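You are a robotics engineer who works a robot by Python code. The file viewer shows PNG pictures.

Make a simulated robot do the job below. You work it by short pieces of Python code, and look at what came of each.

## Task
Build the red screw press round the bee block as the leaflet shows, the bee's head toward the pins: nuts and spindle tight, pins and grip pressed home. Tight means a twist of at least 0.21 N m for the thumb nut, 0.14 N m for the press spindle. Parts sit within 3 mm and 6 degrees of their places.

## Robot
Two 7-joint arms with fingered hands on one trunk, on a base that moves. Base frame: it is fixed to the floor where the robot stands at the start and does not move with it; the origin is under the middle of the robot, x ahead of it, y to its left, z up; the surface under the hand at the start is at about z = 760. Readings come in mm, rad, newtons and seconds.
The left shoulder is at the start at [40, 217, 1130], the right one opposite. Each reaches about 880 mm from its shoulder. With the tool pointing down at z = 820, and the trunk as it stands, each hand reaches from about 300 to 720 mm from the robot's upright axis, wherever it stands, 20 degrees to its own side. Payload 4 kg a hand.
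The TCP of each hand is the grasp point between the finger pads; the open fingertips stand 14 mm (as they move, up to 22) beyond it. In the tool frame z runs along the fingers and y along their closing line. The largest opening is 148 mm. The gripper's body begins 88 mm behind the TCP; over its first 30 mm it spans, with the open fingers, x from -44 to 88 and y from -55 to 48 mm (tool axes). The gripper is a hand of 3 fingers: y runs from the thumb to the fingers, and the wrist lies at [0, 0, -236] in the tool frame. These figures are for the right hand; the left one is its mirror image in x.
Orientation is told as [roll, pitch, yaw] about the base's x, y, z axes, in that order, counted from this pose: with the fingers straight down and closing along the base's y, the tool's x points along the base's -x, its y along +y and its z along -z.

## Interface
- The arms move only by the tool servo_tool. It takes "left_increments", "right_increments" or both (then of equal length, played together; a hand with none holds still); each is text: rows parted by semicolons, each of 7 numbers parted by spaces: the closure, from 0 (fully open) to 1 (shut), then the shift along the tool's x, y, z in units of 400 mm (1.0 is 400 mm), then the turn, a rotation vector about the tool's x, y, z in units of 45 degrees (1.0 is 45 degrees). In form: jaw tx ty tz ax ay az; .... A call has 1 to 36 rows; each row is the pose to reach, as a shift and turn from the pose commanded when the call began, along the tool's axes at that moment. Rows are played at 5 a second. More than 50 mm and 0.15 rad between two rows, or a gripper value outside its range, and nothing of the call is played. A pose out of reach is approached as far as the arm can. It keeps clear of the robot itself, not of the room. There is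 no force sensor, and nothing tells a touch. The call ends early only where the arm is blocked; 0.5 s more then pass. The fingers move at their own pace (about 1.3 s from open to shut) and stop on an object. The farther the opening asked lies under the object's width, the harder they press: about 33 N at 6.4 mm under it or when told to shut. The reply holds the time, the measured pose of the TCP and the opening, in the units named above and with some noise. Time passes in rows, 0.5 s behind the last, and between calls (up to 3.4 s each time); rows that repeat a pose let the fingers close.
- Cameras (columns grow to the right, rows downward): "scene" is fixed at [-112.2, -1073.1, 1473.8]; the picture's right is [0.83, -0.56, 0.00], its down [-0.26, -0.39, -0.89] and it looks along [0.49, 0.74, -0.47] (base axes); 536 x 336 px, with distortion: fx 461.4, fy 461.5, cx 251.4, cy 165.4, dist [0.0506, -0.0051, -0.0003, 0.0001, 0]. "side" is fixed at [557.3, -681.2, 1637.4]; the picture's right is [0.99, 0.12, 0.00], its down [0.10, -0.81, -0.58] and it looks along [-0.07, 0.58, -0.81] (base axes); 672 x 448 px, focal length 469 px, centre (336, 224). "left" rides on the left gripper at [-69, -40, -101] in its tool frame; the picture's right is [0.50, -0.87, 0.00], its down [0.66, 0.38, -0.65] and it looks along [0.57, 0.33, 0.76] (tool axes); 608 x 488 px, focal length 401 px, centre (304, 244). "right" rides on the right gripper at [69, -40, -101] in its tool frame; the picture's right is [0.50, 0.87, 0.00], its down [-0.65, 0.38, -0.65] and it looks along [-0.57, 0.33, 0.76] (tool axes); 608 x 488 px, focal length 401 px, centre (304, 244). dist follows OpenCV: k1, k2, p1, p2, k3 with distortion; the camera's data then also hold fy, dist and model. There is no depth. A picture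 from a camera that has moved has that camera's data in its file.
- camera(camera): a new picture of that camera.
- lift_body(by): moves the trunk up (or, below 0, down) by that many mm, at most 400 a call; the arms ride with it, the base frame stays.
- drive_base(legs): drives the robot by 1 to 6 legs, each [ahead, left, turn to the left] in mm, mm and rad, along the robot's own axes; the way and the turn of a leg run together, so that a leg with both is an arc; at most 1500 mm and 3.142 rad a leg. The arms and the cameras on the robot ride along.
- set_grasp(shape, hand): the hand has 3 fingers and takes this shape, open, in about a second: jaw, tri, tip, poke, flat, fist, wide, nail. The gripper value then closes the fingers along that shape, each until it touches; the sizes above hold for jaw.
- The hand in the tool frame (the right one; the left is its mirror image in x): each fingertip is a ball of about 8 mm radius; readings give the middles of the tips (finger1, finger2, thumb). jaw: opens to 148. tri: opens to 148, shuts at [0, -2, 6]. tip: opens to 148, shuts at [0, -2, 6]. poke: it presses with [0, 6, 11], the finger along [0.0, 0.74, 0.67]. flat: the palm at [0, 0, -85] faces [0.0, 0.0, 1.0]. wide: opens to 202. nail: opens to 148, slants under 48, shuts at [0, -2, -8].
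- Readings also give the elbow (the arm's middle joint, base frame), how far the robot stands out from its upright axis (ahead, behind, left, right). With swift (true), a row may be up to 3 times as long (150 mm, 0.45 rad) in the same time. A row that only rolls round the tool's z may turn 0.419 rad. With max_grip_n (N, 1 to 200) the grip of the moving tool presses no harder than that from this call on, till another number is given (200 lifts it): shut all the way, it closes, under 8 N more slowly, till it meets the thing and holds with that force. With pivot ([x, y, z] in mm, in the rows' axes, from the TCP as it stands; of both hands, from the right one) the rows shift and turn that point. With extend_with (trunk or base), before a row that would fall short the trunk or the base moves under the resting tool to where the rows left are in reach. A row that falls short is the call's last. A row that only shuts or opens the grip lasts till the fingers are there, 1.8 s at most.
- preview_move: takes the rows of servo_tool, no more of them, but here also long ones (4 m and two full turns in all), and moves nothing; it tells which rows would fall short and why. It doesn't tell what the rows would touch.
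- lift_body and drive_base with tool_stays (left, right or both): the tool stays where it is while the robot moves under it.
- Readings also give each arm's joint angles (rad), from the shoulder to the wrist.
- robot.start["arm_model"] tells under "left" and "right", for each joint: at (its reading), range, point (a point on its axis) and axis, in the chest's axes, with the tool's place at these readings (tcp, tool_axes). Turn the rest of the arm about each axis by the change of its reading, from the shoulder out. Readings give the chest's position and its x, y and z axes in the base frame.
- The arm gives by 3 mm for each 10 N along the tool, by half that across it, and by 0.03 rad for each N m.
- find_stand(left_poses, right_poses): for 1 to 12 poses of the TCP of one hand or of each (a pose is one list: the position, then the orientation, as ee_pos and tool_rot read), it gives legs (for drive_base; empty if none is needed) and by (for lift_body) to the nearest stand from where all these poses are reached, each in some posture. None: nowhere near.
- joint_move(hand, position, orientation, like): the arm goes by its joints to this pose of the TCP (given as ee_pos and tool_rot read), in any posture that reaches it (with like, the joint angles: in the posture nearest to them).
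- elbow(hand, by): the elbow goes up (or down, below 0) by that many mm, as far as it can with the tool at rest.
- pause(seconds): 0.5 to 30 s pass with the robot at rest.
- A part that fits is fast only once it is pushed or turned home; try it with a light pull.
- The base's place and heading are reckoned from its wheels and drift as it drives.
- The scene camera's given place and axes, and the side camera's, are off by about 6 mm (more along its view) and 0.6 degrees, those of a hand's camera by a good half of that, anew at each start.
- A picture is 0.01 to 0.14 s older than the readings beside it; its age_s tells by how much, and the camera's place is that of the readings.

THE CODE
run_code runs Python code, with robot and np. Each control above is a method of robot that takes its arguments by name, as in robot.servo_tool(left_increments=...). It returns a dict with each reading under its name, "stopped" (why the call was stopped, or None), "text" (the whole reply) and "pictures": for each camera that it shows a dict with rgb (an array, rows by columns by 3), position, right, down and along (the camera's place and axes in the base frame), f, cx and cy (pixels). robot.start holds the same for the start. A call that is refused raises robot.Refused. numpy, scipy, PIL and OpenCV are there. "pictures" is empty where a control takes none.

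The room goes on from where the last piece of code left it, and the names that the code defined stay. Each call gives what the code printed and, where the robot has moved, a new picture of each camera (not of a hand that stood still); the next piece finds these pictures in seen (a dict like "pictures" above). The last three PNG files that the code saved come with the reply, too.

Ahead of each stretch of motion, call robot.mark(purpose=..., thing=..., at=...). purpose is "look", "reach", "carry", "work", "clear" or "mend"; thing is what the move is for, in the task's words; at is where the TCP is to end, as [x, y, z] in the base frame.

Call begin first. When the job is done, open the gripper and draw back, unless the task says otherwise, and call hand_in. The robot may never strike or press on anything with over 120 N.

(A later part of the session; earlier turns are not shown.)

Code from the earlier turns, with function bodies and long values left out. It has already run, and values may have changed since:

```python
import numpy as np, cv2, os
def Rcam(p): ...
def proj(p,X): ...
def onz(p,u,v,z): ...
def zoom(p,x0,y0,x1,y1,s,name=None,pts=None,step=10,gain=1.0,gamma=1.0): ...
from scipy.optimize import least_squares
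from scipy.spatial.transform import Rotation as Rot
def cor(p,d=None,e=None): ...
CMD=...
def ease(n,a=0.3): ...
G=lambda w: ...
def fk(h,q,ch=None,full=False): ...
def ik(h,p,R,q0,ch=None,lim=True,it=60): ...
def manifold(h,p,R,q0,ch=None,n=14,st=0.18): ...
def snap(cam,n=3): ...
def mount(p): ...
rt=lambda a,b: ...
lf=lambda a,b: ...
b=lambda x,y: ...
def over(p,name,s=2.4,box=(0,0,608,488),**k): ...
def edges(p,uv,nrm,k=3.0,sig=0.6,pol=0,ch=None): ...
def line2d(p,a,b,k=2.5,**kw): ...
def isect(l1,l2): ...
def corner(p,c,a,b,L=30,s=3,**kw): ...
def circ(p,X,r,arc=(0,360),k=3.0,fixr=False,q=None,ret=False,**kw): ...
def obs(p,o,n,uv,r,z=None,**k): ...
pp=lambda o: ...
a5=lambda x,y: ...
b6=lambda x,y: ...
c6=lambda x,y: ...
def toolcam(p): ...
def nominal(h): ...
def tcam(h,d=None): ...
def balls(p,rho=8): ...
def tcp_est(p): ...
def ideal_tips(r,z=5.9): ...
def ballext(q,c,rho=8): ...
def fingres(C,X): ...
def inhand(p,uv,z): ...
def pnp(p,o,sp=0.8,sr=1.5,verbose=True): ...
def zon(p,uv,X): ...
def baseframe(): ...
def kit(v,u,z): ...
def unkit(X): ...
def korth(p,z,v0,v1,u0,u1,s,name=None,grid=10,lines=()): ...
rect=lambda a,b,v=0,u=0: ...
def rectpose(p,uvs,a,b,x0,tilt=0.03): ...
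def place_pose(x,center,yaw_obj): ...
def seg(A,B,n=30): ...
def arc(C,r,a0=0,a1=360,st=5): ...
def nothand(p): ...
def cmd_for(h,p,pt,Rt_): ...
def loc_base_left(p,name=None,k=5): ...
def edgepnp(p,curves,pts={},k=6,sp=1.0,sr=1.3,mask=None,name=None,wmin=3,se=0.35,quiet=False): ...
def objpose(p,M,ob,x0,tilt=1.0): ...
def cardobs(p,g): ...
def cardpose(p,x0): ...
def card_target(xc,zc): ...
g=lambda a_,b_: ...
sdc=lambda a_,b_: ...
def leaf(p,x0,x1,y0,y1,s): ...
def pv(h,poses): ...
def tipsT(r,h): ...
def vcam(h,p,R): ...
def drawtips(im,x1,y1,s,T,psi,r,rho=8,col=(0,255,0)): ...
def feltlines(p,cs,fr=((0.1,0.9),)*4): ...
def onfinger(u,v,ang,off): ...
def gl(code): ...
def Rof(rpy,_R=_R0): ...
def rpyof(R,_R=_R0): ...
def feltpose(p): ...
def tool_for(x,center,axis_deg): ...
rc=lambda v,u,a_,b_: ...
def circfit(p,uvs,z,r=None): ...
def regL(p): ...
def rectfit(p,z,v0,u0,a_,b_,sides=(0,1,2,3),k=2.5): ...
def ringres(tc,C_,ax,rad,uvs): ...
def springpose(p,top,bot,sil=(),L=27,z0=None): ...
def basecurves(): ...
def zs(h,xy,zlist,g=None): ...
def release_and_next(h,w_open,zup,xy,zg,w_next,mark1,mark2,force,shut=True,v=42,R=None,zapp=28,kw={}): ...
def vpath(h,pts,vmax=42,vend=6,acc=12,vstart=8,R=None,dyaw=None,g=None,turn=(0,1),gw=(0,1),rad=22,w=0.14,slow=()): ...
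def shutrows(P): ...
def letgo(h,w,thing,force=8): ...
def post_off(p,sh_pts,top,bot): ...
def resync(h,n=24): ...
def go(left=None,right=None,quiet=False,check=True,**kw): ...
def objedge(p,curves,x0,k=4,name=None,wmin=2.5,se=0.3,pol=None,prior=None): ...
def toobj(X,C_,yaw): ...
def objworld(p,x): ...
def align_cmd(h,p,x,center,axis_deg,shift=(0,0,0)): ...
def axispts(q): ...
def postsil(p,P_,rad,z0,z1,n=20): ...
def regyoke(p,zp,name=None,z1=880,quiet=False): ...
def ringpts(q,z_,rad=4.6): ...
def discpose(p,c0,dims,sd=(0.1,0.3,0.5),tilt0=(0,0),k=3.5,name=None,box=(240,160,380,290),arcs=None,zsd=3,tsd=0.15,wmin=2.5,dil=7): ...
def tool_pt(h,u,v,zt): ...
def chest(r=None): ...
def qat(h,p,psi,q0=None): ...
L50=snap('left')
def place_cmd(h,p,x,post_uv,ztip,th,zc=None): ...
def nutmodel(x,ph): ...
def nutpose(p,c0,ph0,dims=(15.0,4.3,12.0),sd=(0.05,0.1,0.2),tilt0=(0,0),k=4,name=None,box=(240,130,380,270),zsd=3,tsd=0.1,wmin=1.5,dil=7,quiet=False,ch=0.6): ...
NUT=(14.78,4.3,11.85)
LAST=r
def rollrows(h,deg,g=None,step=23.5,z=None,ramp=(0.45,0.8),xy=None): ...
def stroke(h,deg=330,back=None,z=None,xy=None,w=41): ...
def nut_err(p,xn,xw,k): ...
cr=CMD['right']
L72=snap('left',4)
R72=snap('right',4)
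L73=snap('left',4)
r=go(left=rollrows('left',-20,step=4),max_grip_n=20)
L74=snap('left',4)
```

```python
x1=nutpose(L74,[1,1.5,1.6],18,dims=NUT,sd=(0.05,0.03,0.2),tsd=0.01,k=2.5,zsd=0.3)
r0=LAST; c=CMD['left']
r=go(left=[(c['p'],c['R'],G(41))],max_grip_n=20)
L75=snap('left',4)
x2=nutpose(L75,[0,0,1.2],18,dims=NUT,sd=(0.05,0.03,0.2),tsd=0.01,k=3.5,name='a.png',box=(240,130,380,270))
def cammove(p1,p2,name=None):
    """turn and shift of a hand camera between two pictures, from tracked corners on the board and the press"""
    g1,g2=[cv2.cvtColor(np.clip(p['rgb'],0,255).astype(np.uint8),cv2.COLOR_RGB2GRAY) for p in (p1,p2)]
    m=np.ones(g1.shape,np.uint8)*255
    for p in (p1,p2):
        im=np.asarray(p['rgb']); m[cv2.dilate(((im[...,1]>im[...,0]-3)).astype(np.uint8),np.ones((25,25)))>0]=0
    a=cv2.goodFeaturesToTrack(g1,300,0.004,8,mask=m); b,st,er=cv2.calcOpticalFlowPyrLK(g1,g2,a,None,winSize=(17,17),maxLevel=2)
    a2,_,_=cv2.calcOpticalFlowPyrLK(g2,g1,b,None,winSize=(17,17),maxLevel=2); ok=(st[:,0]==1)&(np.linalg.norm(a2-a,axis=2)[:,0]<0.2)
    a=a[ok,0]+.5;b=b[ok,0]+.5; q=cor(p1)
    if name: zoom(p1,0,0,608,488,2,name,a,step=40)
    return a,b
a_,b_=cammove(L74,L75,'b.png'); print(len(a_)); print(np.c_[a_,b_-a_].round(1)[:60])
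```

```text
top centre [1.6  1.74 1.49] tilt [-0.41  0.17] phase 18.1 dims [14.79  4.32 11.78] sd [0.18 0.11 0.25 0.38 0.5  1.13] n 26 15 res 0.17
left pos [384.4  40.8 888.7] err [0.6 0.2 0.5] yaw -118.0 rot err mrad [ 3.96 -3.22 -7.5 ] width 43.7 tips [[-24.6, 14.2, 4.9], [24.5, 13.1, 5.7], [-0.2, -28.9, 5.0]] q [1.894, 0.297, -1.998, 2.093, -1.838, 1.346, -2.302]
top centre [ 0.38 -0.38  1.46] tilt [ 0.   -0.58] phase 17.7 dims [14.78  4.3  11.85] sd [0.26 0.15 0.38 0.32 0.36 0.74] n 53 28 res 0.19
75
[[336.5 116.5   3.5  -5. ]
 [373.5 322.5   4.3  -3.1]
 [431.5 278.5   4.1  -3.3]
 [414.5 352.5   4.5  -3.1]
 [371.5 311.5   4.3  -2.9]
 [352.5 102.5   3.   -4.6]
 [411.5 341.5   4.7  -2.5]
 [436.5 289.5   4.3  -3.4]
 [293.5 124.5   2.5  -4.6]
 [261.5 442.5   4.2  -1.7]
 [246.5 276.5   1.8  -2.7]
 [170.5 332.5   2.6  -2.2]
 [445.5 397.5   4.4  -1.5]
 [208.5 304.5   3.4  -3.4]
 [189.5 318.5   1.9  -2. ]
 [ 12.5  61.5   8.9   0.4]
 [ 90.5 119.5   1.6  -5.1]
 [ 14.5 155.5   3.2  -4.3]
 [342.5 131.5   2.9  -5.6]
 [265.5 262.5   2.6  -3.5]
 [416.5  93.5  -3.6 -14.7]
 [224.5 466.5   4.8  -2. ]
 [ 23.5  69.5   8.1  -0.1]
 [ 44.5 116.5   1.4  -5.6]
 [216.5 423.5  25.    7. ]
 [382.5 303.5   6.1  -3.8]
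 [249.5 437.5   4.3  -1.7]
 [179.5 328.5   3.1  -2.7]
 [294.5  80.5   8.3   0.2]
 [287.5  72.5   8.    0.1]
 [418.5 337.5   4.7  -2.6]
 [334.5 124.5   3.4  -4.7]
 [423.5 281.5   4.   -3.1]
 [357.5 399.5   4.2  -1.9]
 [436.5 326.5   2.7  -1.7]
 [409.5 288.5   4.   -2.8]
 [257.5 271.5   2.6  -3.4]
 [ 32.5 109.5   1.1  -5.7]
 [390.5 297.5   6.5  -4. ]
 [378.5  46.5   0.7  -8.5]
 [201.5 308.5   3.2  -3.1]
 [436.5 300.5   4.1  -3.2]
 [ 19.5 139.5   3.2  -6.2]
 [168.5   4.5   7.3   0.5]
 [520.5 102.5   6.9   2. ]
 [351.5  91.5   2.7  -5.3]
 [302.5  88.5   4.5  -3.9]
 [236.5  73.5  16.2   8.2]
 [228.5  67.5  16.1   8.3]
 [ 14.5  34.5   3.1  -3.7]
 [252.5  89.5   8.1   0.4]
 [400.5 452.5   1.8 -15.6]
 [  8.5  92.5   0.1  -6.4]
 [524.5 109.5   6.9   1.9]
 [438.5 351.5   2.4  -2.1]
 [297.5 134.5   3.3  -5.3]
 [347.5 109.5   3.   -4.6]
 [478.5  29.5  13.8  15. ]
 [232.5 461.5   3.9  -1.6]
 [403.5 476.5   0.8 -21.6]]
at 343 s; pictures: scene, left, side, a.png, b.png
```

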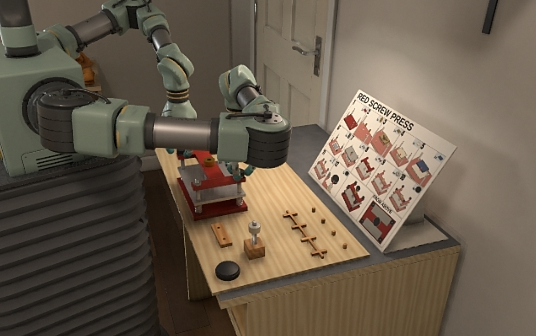

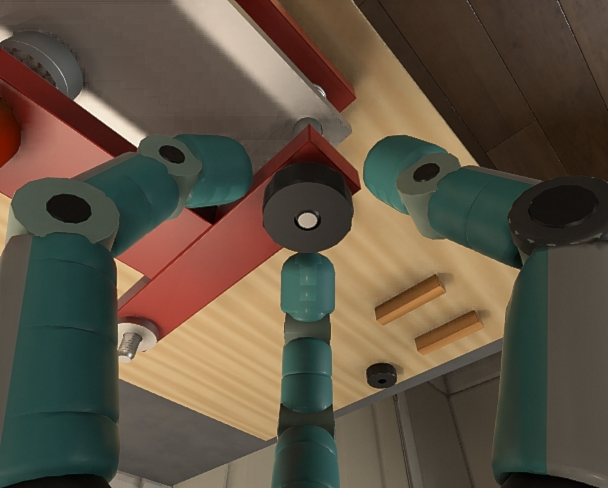

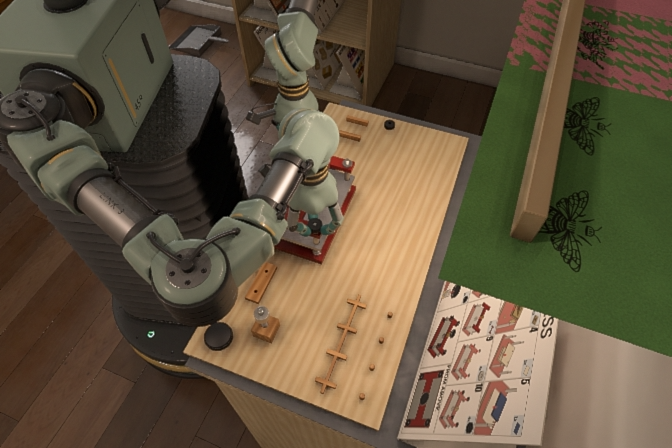

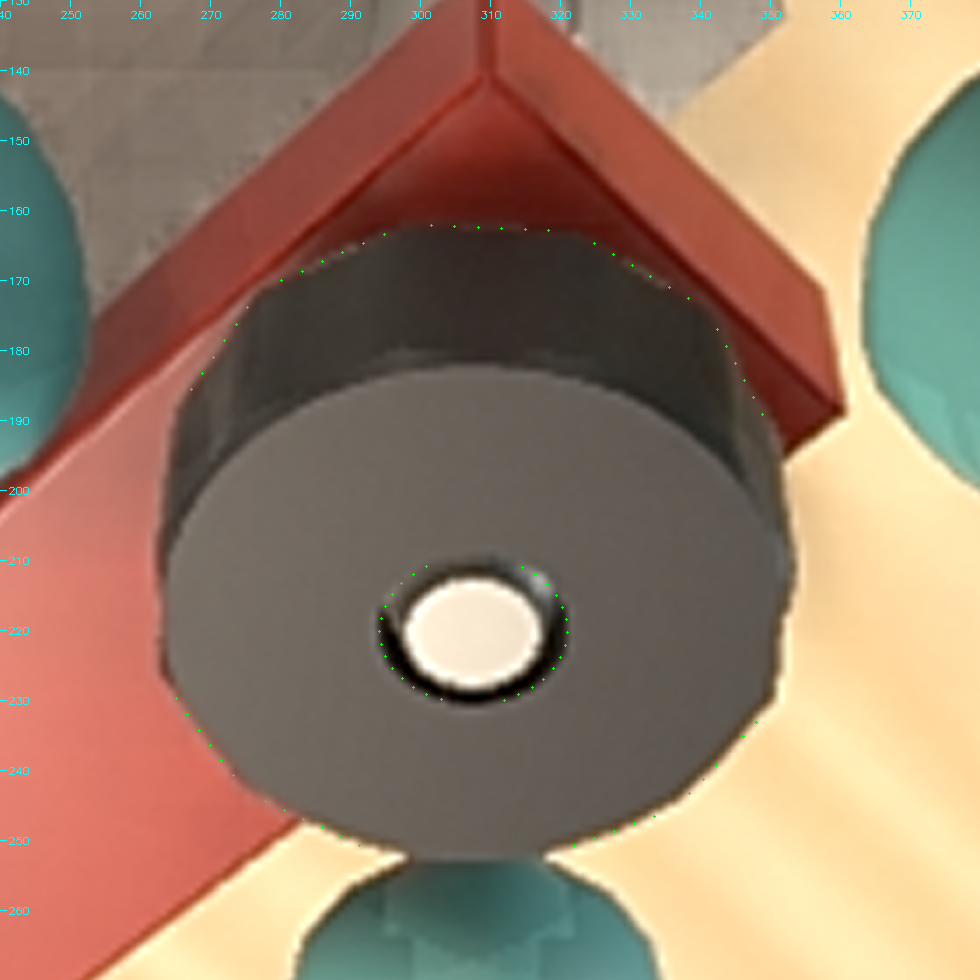

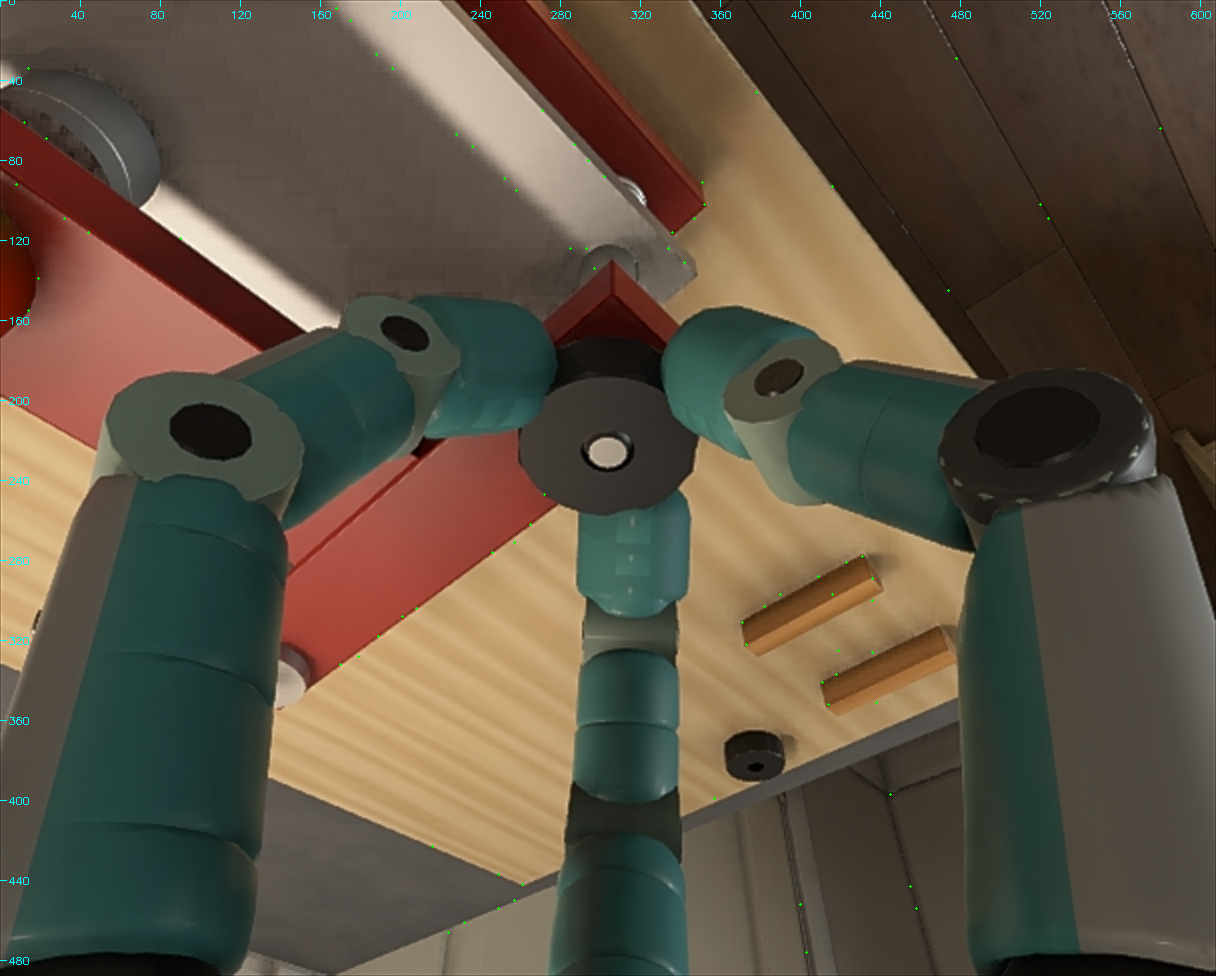

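```python
def track(p1,p2,uv,win=21):
    g1,g2=[cv2.cvtColor(np.clip(p['rgb'],0,255).astype(np.uint8),cv2.COLOR_RGB2GRAY) for p in (p1,p2)]
    a=(np.array(uv,np.float32)-.5)[:,None]; b,st,er=cv2.calcOpticalFlowPyrLK(g1,g2,a,None,winSize=(win,win),maxLevel=2,criteria=(3,60,0.002)); return b[:,0]+.5
def relturn(p1,p2,pts,win=17):
    uv=np.array([a[:2] for a in pts],float); q=cor(p1); X=np.array([onz(q,u,v,z) for u,v,z in pts]); b=track(p1,p2,uv,win); T=tcp_est(p1)[0]
    f=lambda x:(proj(q,Rot.from_rotvec(-x[3:]/1000).apply(X-T-x[:3])+T)-b).ravel()
    s_=least_squares(lambda x:np.r_[f(x)/0.15,x/[3,3,3,10,10,50]],np.zeros(6),loss='soft_l1'); cov=np.linalg.inv(s_.jac.T@s_.jac)
    print('shift',s_.x[:3],'turn mrad',s_.x[3:],'sd',np.sqrt(np.diag(cov))[3:],'res',np.round(f(s_.x),1)); return s_.x
relturn(L74,L75,[(306,131,859.5),(306,147,871.3),(352,103,784),(347,137,822),(372,311,784),(433,278,784),(412,341,784),(377,378,778),(262,442,769),(440,296,770),(418,356,770),(12,95,871.3)]);
```

```text
shift [ 2.34 -0.17 -0.22] turn mrad [ 2.67 -2.7  -9.22] sd [0.79 0.57 0.35] res [ 0.1 -0.2 -5.4 -4.5  0.  -0.   0.7  0.6 -0.4  0.2  0.2 -0.1 -0.5 -0.3 -0.1 -0.1  0.  -0.   0.1  0.1 -0.1  0.4 -0.   2.4]
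at 343 s; pictures: none, as the robot has not moved
```

```python
c=CMD['left']
r=go(left=[(c['p'],c['R'],1.0)],max_grip_n=28)
L76=snap('left',4); x2=nutpose(L76,[0.3,-0.3,1.4],18,dims=NUT,sd=(0.05,0.03,0.2),tsd=0.01,k=2.5,zsd=0.3)
Ar,Br,Cr,Dr=stroke('right',z=889.5,xy=(450.6,-164.9),back=333)
c=CMD['left']
r=go(left=[(c['p'],c['R'],1.0)]+rollrows('left',-13,step=3),right=Ar+Br)
L77=snap('left',4); R77=snap('right',4); print(tipsT(r,'left'))
x1=nutpose(L77,[1,1,1.4],10,dims=NUT,sd=(0.05,0.03,0.2),tsd=0.01,k=4,zsd=0.3,name='a.png',box=(240,130,380,270))
xr=nutpose(R77,[0,0.5,1],15,dims=NUT,sd=(0.05,0.03,0.2),tsd=0.01,zsd=0.7)
```

```text
left pos [383.5  41.6 887.7] err [-0.3  1.  -0.5] yaw -117.9 rot err mrad [ 3.96 -3.21 -5.5 ] width 26.0 tips [[-15.9, 9.0, 5.2], [16.8, 10.5, 5.7], [-0.3, -19.1, 5.0]] q [1.892, 0.295, -1.998, 2.093, -1.838, 1.346, -2.3]
top centre [ 0.72 -0.22  1.25] tilt [-0.26  0.12] phase 17.8 dims [14.79  4.33 11.82] sd [0.18 0.1  0.24 0.4  0.48 1.02] n 26 14 res 0.18
left pos [384.5  40.8 888.3] err [0.7 0.2 0.1] yaw -130.0 rot err mrad [ 2.59  3.05 10.4 ] width 25.8 tips [[-15.9, 11.8, 5.1], [16.3, 9.0, 5.0], [0.1, -18.7, 4.5]] q [1.908, 0.293, -2.011, 2.087, -1.813, 1.33, -2.522]
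right pos [ 449.7 -163.6  891.3] err [-0.9  1.3  1.8] yaw -71.8 rot err mrad [2.54 1.88 2.64] width 40.9 tips [[24.9, 13.6, 5.5], [-23.8, 14.8, 5.4], [0.0, -27.0, 5.9]] q [1.937, 0.599, -2.108, 1.988, -1.801, 1.37, -2.574]
(array([19.8, 18.6, 18.7]), array([143.,  29., -90.]), array([5.1, 5. , 4.5]))
top centre [-0.19  0.15  1.3 ] tilt [-0.13 -0.42] phase 5.9 dims [14.79  4.31 11.97] sd [0.17 0.1  0.24 0.37 0.42 0.96] n 27 24 res 0.2
top centre [-0.24  1.31  1.79] tilt [0.22 0.09] phase 17.1 dims [14.78  4.25 12.05] sd [0.24 0.14 0.33 0.32 0.3  0.77] n 58 29 res 0.23
at 349 s; pictures: scene, right, left, side, a.png
```

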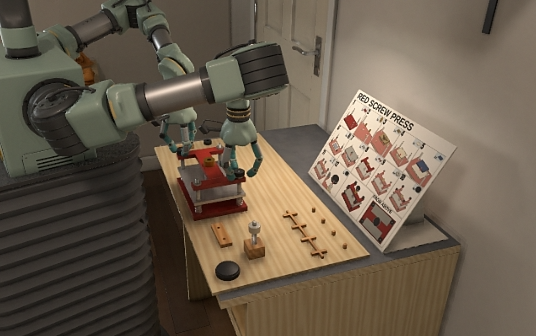

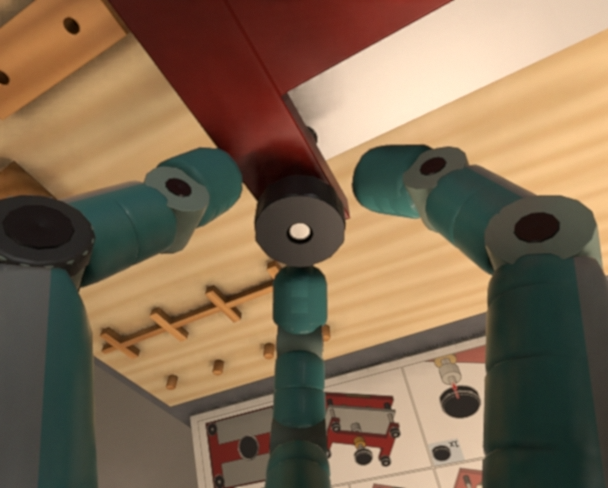

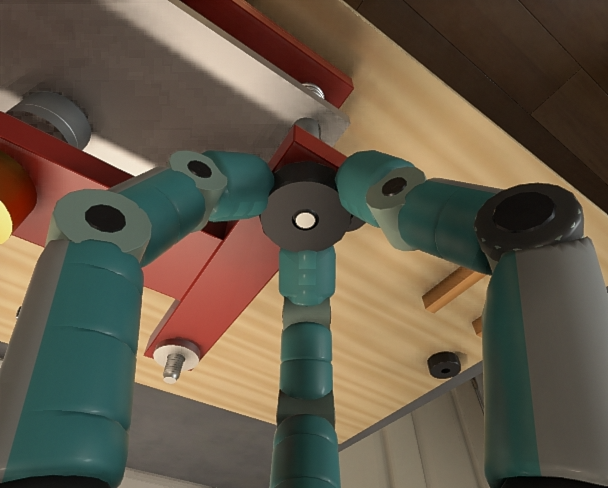

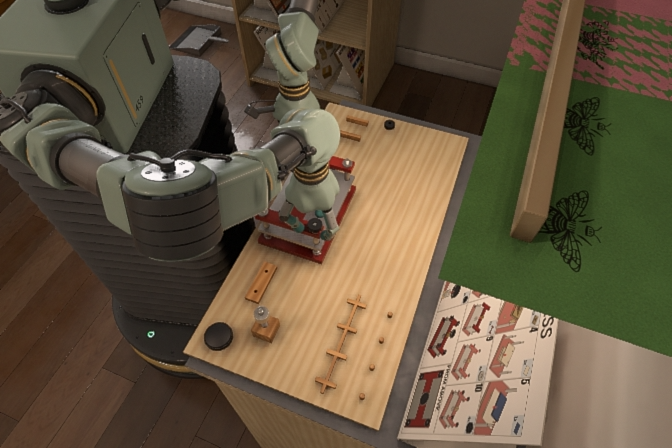

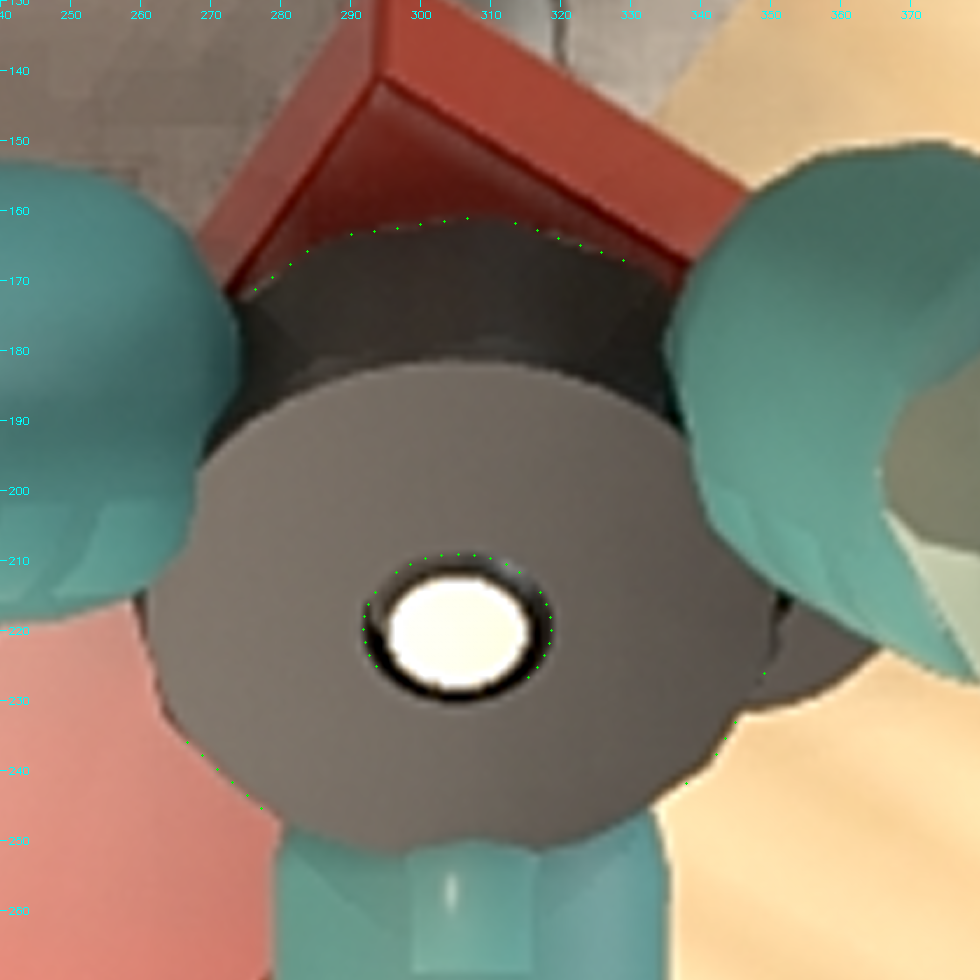

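```python
r=letgo('left',42,'thumb nut',force=12); print(r['left_tool_rot'],r['left_joint angles'])
L78=snap('left',4); x2=nutpose(L78,[0,0,1.4],5,dims=NUT,sd=(0.05,0.03,0.2),tsd=0.01,k=4,zsd=0.3)
x4=nutpose(L50,tool_pt('left',486,157.5,54.4),10,dims=NUT,zsd=0.3,tsd=0.005,name='a.png',box=(430,100,540,200))
psi4=197+15-np.degrees(x4[5])%30; psi4=77+((psi4-77+15)%30-15); print(psi4)
cr=CMD['right']; r=go(right=[(cr['p'],cr['R'],1.0)],quiet=True,max_grip_n=12)
robot.mark(purpose='reach',thing='thumb nut',at=[582.6,254.8,783.5])
Lp=vpath('left',[[383.8,40.6,925],[500,165,905],[582.6,254.8,850],[582.6,254.8,806]],vmax=30,vstart=8,vend=5,acc=8,dyaw=psi4+130.6,turn=(0.06,0.95),rad=24); print(len(Lp))
r=go(left=Lp,right=rollrows('right',-333,z=888.3))
L79=snap('left',4); R79=snap('right',4)
x1=nutpose(L79,[0,0,25.5],15,dims=NUT,tsd=0.005,zsd=0.7,k=6,name='c.png',box=(220,90,390,250))
xr=nutpose(R79,[0,1,1.5],13,dims=NUT,sd=(0.05,0.03,0.2),tsd=0.01,zsd=0.7,name='b.png',box=(230,140,370,280))
```

```text
[-0.006, 0.0, -2.279] [1.909, 0.291, -2.011, 2.087, -1.81, 1.332, -2.531]
top centre [0.48 0.62 1.42] tilt [-0.01 -0.21] phase 5.8 dims [14.77  4.3  11.91] sd [0.16 0.1  0.24 0.31 0.3  0.77] n 51 28 res 0.16
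top centre [ 44.45 -64.    54.38] tilt [-0.11 -0.14] phase 28.4 dims [14.79  4.32 11.8 ] sd [0.2  0.06 0.27 0.23 0.23 0.82] n 60 36 res 0.1
63.559393826801966
28
left pos [583.8 255.5 805. ] err [ 1.2  0.7 -1. ] yaw 63.1 rot err mrad [ 1.35  2.68 -7.32] width 42.6 tips [[-25.5, 15.2, 5.9], [25.3, 14.1, 6.3], [0.1, -28.1, 6.0]] q [1.595, 0.597, -1.958, 1.309, -1.864, 1.44, -0.194]
right pos [ 450.6 -164.3  888.6] err [0.  0.6 0.3] yaw -44.7 rot err mrad [-0.71  2.12  4.4 ] width 25.1 tips [[16.8, 10.3, 5.3], [-17.6, 9.5, 6.5], [0.3, -19.2, 5.4]] q [1.452, 0.681, -1.457, 1.983, -2.313, 2.016, 2.976]
top centre [ 1.18  0.18 25.68] tilt [ 0.19 -0.21] phase 13.7 dims [14.77  4.32 11.83] sd [0.22 0.13 0.39 0.22 0.23 0.72] n 60 36 res 0.11
top centre [-0.34  1.07  1.66] tilt [0.07 0.13] phase 14.8 dims [14.78  4.3  11.8 ] sd [0.28 0.16 0.36 0.43 0.5  1.02] n 29 6 res 0.18
at 358 s; pictures: scene, right, left, side, a.png, c.png, b.png
```

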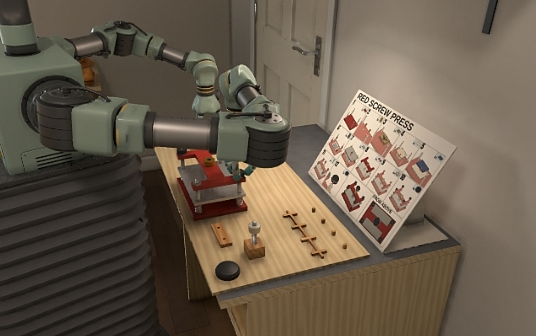

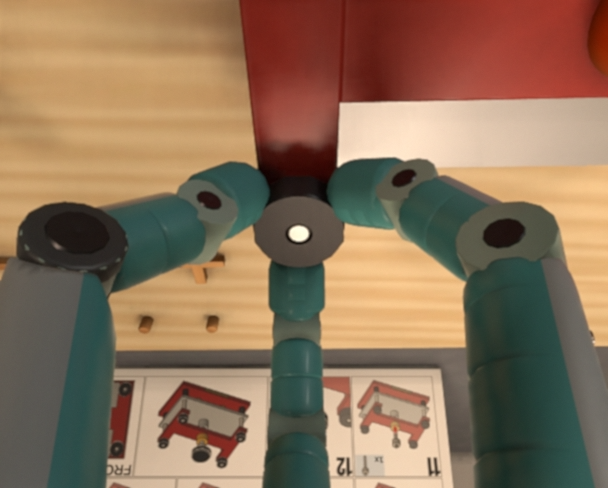

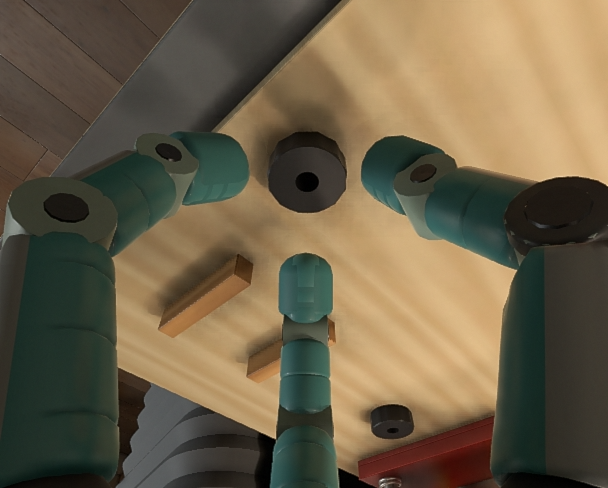

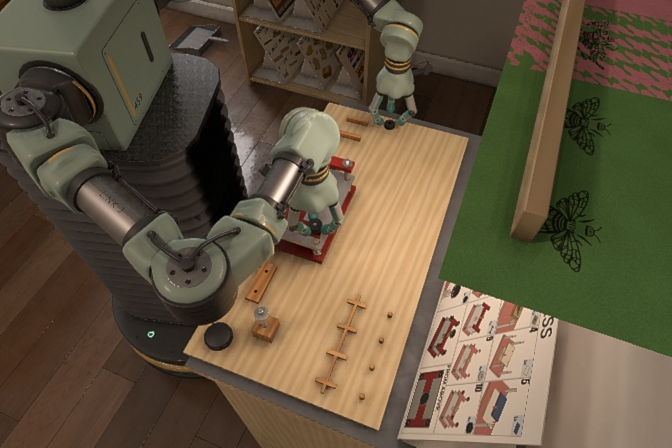

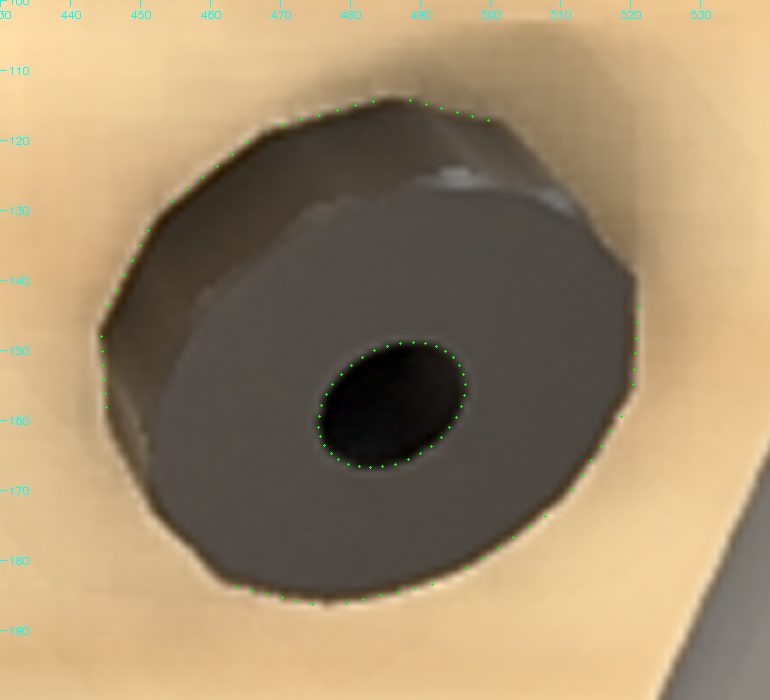

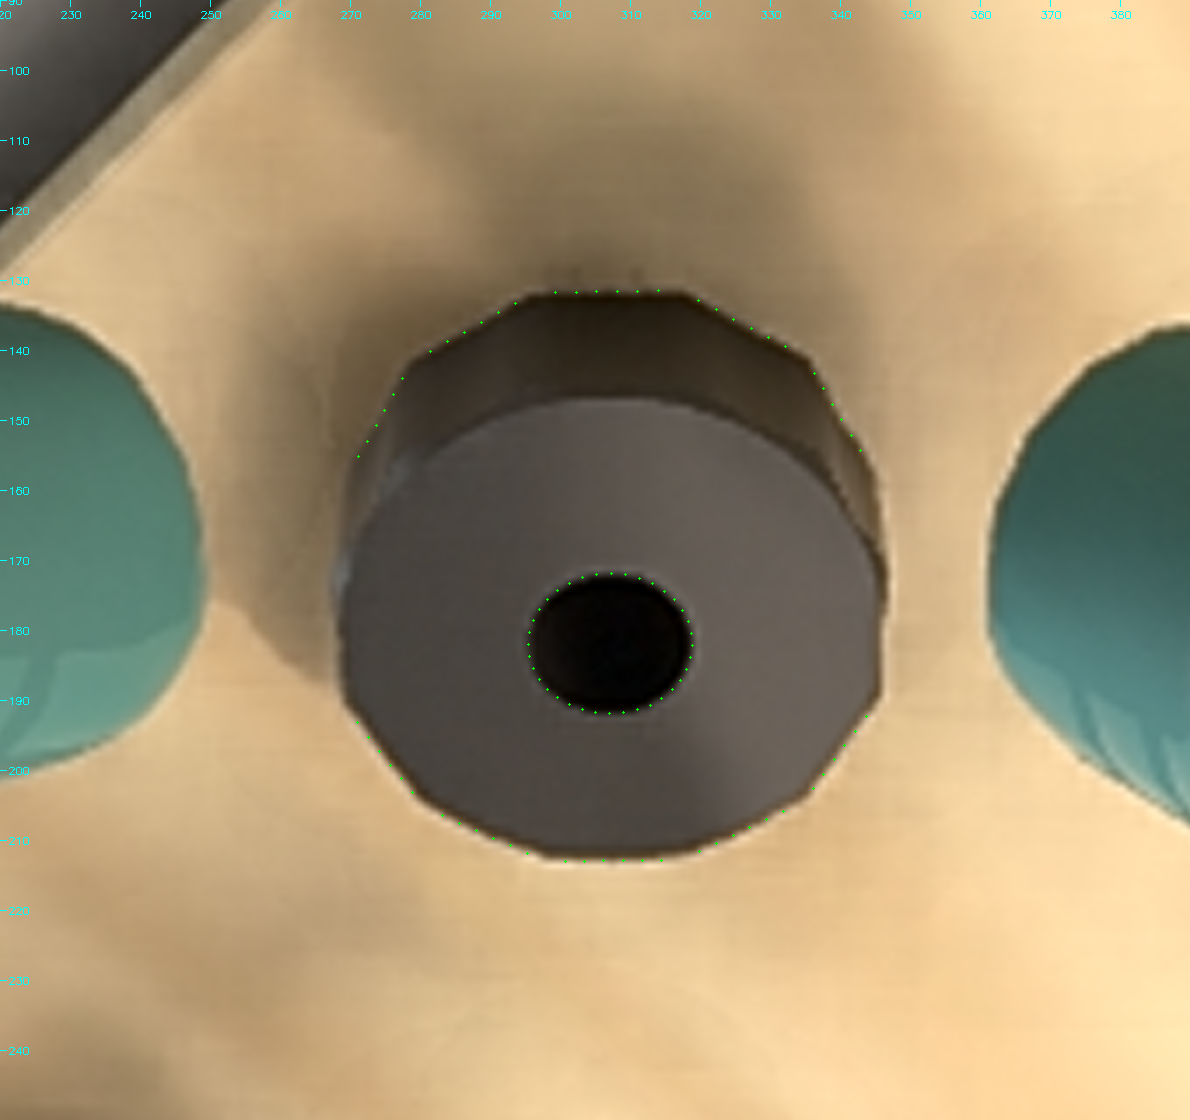

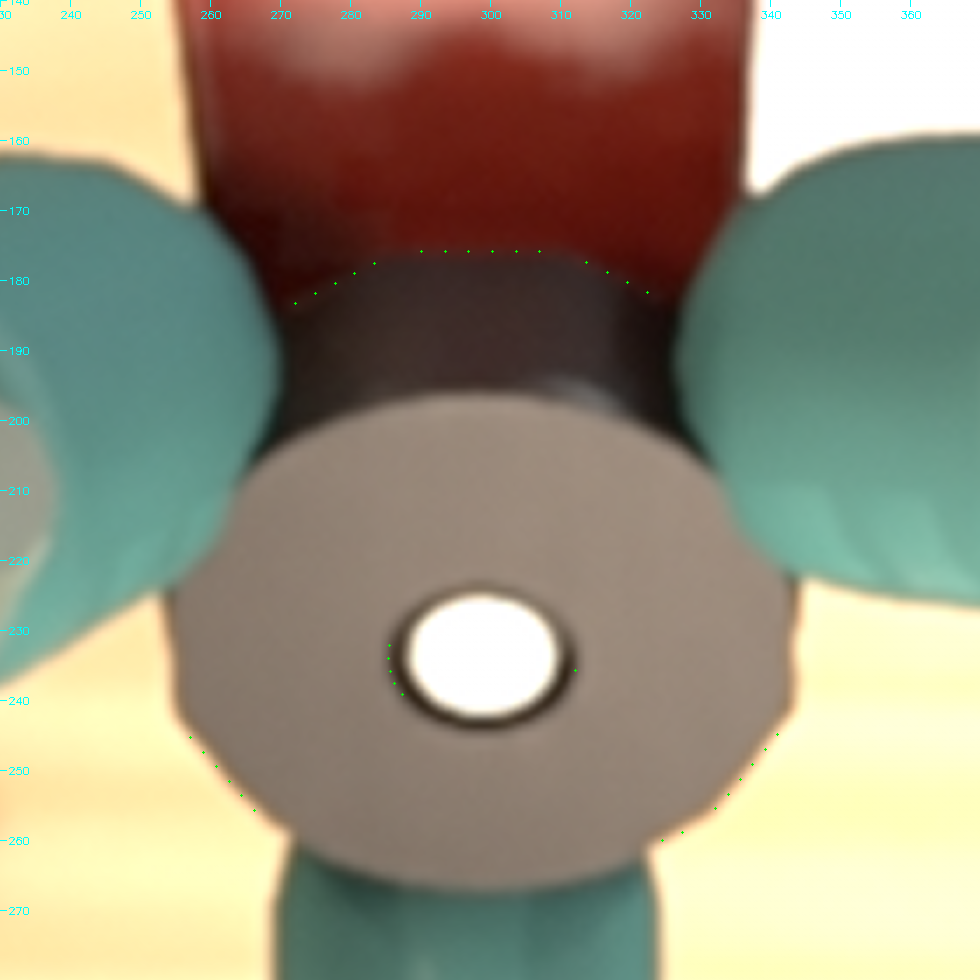

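```python
zoom(L77,0,0,608,488,2,'a.png',step=40)
relturn(L77,L78,[(294,141,871.3),(353,95,784),(349,123,822),(424,298,784),(431,312,784),(445,366,778),(341,443,769),(173,378,887),(146,355,871.3),(176,300,871.3)]);
print(np.round(np.array(L77['position'])-L78['position'],1), np.round(Rot.from_matrix(Rcam(L78).T@Rcam(L77)).as_rotvec()*1000,1))
```

```text
shift [-1.98 -0.34  1.06] turn mrad [-1.04 -2.25 -8.28] sd [1.65 2.64 1.28] res [ -5.8  -1.6   0.3   0.5   5.5 -12.2  -0.3   0.3  -0.2   0.5  -0.2  -0.1   5.   -2.9   0.1  -0.1  10.8  72.1  -0.2   0.2]
[ 0.5 -0.5 -1.8] [ 1.4 -0.1 -8.2]
at 358 s; pictures: a.png
```

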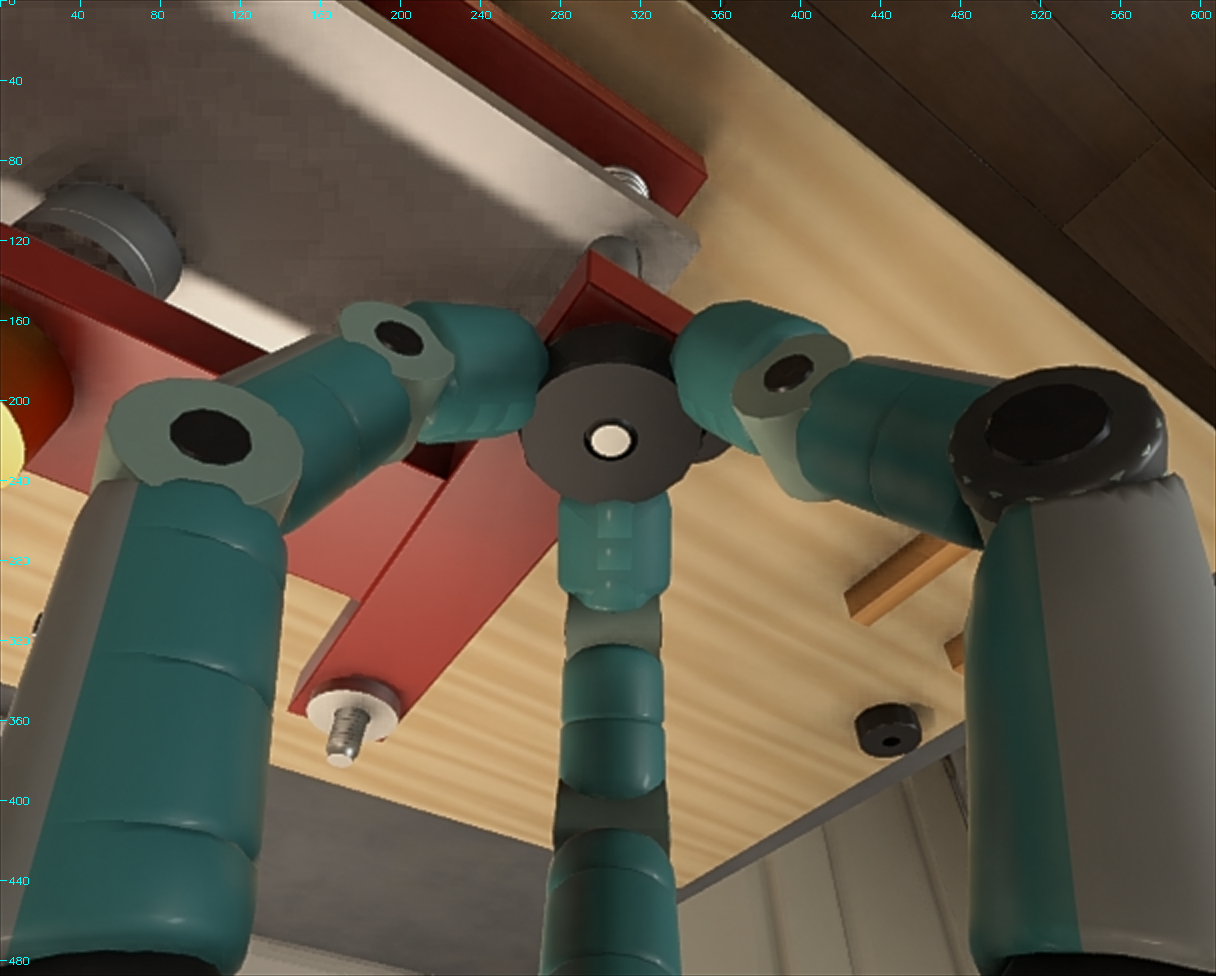

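```python
Ar,Br,Cr,Dr=stroke('right',z=888.6,xy=(450.5,-165.0),back=271)
c=CMD['left']
r=go(left=[(c['p'],c['R'],c['g'])]+zs('left',(581.9,253.9),[802,797,792,788,785.2,783.5]),right=Ar+Br)
L80=snap('left',4); R80=snap('right',4)
x1=nutpose(L80,[0,0,4],14,dims=NUT,tsd=0.005,zsd=0.7,k=5)
xr=nutpose(R80,[0,1,1.5],15,dims=NUT,sd=(0.05,0.03,0.2),tsd=0.01,zsd=0.7)
```

```text
left pos [581.7 253.1 785.2] err [-0.2 -0.8  1.7] yaw 63.1 rot err mrad [ 0.9   1.79 -8.32] width 42.7 tips [[-25.7, 14.7, 5.2], [25.3, 14.1, 6.3], [0.1, -28.1, 6.0]] q [1.573, 0.583, -1.986, 1.295, -1.847, 1.386, -0.173]
right pos [ 450.8 -165.6  888.7] err [ 0.3 -0.6  0.1] yaw -134.0 rot err mrad [-3.57  2.06  0.74] width 40.5 tips [[25.0, 14.2, 5.3], [-25.6, 13.3, 6.6], [-0.9, -27.9, 5.6]] q [1.88, 0.62, -2.044, 1.988, -1.864, 1.433, -1.499]
top centre [-0.84 -0.01  4.04] tilt [0.19 0.17] phase 14.6 dims [14.77  4.33 11.92] sd [0.23 0.13 0.35 0.21 0.22 0.7 ] n 59 36 res 0.12
top centre [0.84 0.75 0.8 ] tilt [ 0.04 -0.26] phase 14.3 dims [14.8   4.29 12.02] sd [0.24 0.14 0.33 0.36 0.37 0.83] n 49 8 res 0.2
at 363 s; pictures: scene, right, left, side
```

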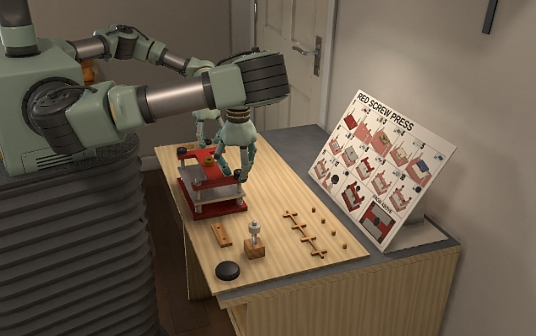

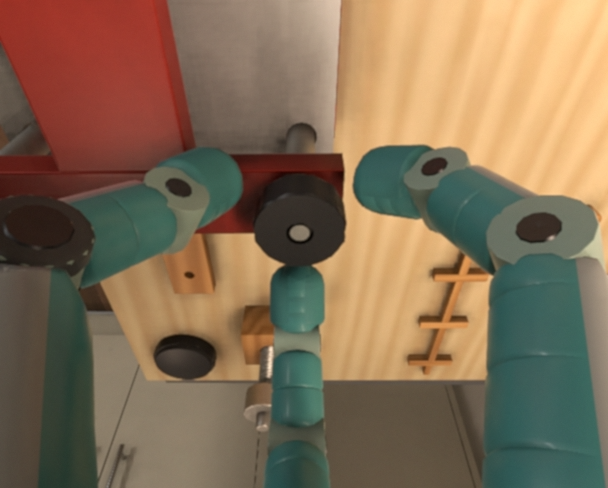

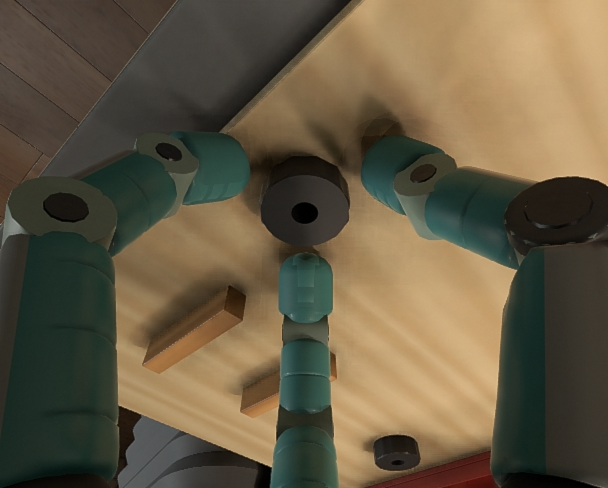

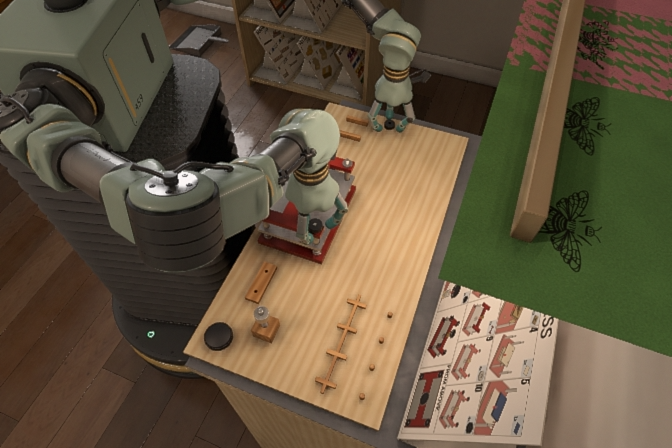

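```python
cl,cr=CMD['left'],CMD['right']
r=go(left=[(cl['p'],cl['R'],1.0)],max_grip_n=12,quiet=True)
robot.mark(purpose='work',thing='thumb nut',at=[450.5,-165,888.2])
r=go(right=[(cr['p'],cr['R'],1.0)],max_grip_n=28)
r=go(left=zs('left',(581.9,253.9),[788,795,803,812,820,825]),right=rollrows('right',-160,z=888.2,step=18,ramp=(0.35,0.6,0.85)))
L81=snap('left',4); R81=snap('right',4)
xb=nutpose(L81,[0,0,3.5],15,dims=NUT,name='a.png')
xr=nutpose(R81,[0.3,0.8,1],13,dims=NUT,sd=(0.05,0.03,0.2),tsd=0.01,zsd=0.7,name='b.png',box=(230,140,370,280)); print(tipsT(r,'right'))
```

```text
right pos [ 449.3 -165.6  886.4] err [-1.2 -0.6 -2.2] yaw -134.0 rot err mrad [-3.57  2.06  0.74] width 23.9 tips [[17.2, 11.5, 5.0], [-14.8, 6.9, 5.2], [0.6, -17.4, 5.3]] q [1.878, 0.62, -2.046, 1.988, -1.868, 1.431, -1.496]
left pos [583.6 252.2 824.6] err [ 1.7 -1.7 -0.4] yaw 63.1 rot err mrad [ 0.9   1.79 -8.32] width 25.8 tips [[-16.3, 8.6, 5.0], [16.5, 9.3, 4.5], [-0.2, -17.7, 4.5]] q [1.648, 0.597, -1.986, 1.339, -1.836, 1.45, -0.185]
right pos [ 452.6 -162.9  887.1] err [ 2.1  2.1 -1.1] yaw 66.0 rot err mrad [ 4.16 -2.95  0.08] width 23.3 tips [[16.9, 8.3, 4.7], [-10.9, 8.5, 3.0], [0.3, -16.4, 4.5]] q [1.66, 0.674, -1.745, 1.986, -2.087, 1.716, 1.201]
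top centre [0.15 0.32 3.09] tilt [-0.05 -0.47] phase 13.4 dims [14.77  4.36 11.88] sd [0.29 0.17 0.44 0.49 0.61 0.95] n 28 36 res 0.1
top centre [-1.12  2.16  3.36] tilt [0.48 0.92] phase 8.7 dims [14.72  4.26 11.89] sd [0.3  0.18 0.41 0.46 0.46 2.29] n 11 17 res 0.31
(array([18.8, 13.8, 16.4]), array([ 26., 142., -89.]), array([4.7, 3. , 4.5]))
at 369 s; pictures: scene, right, left, side, a.png, b.png
```

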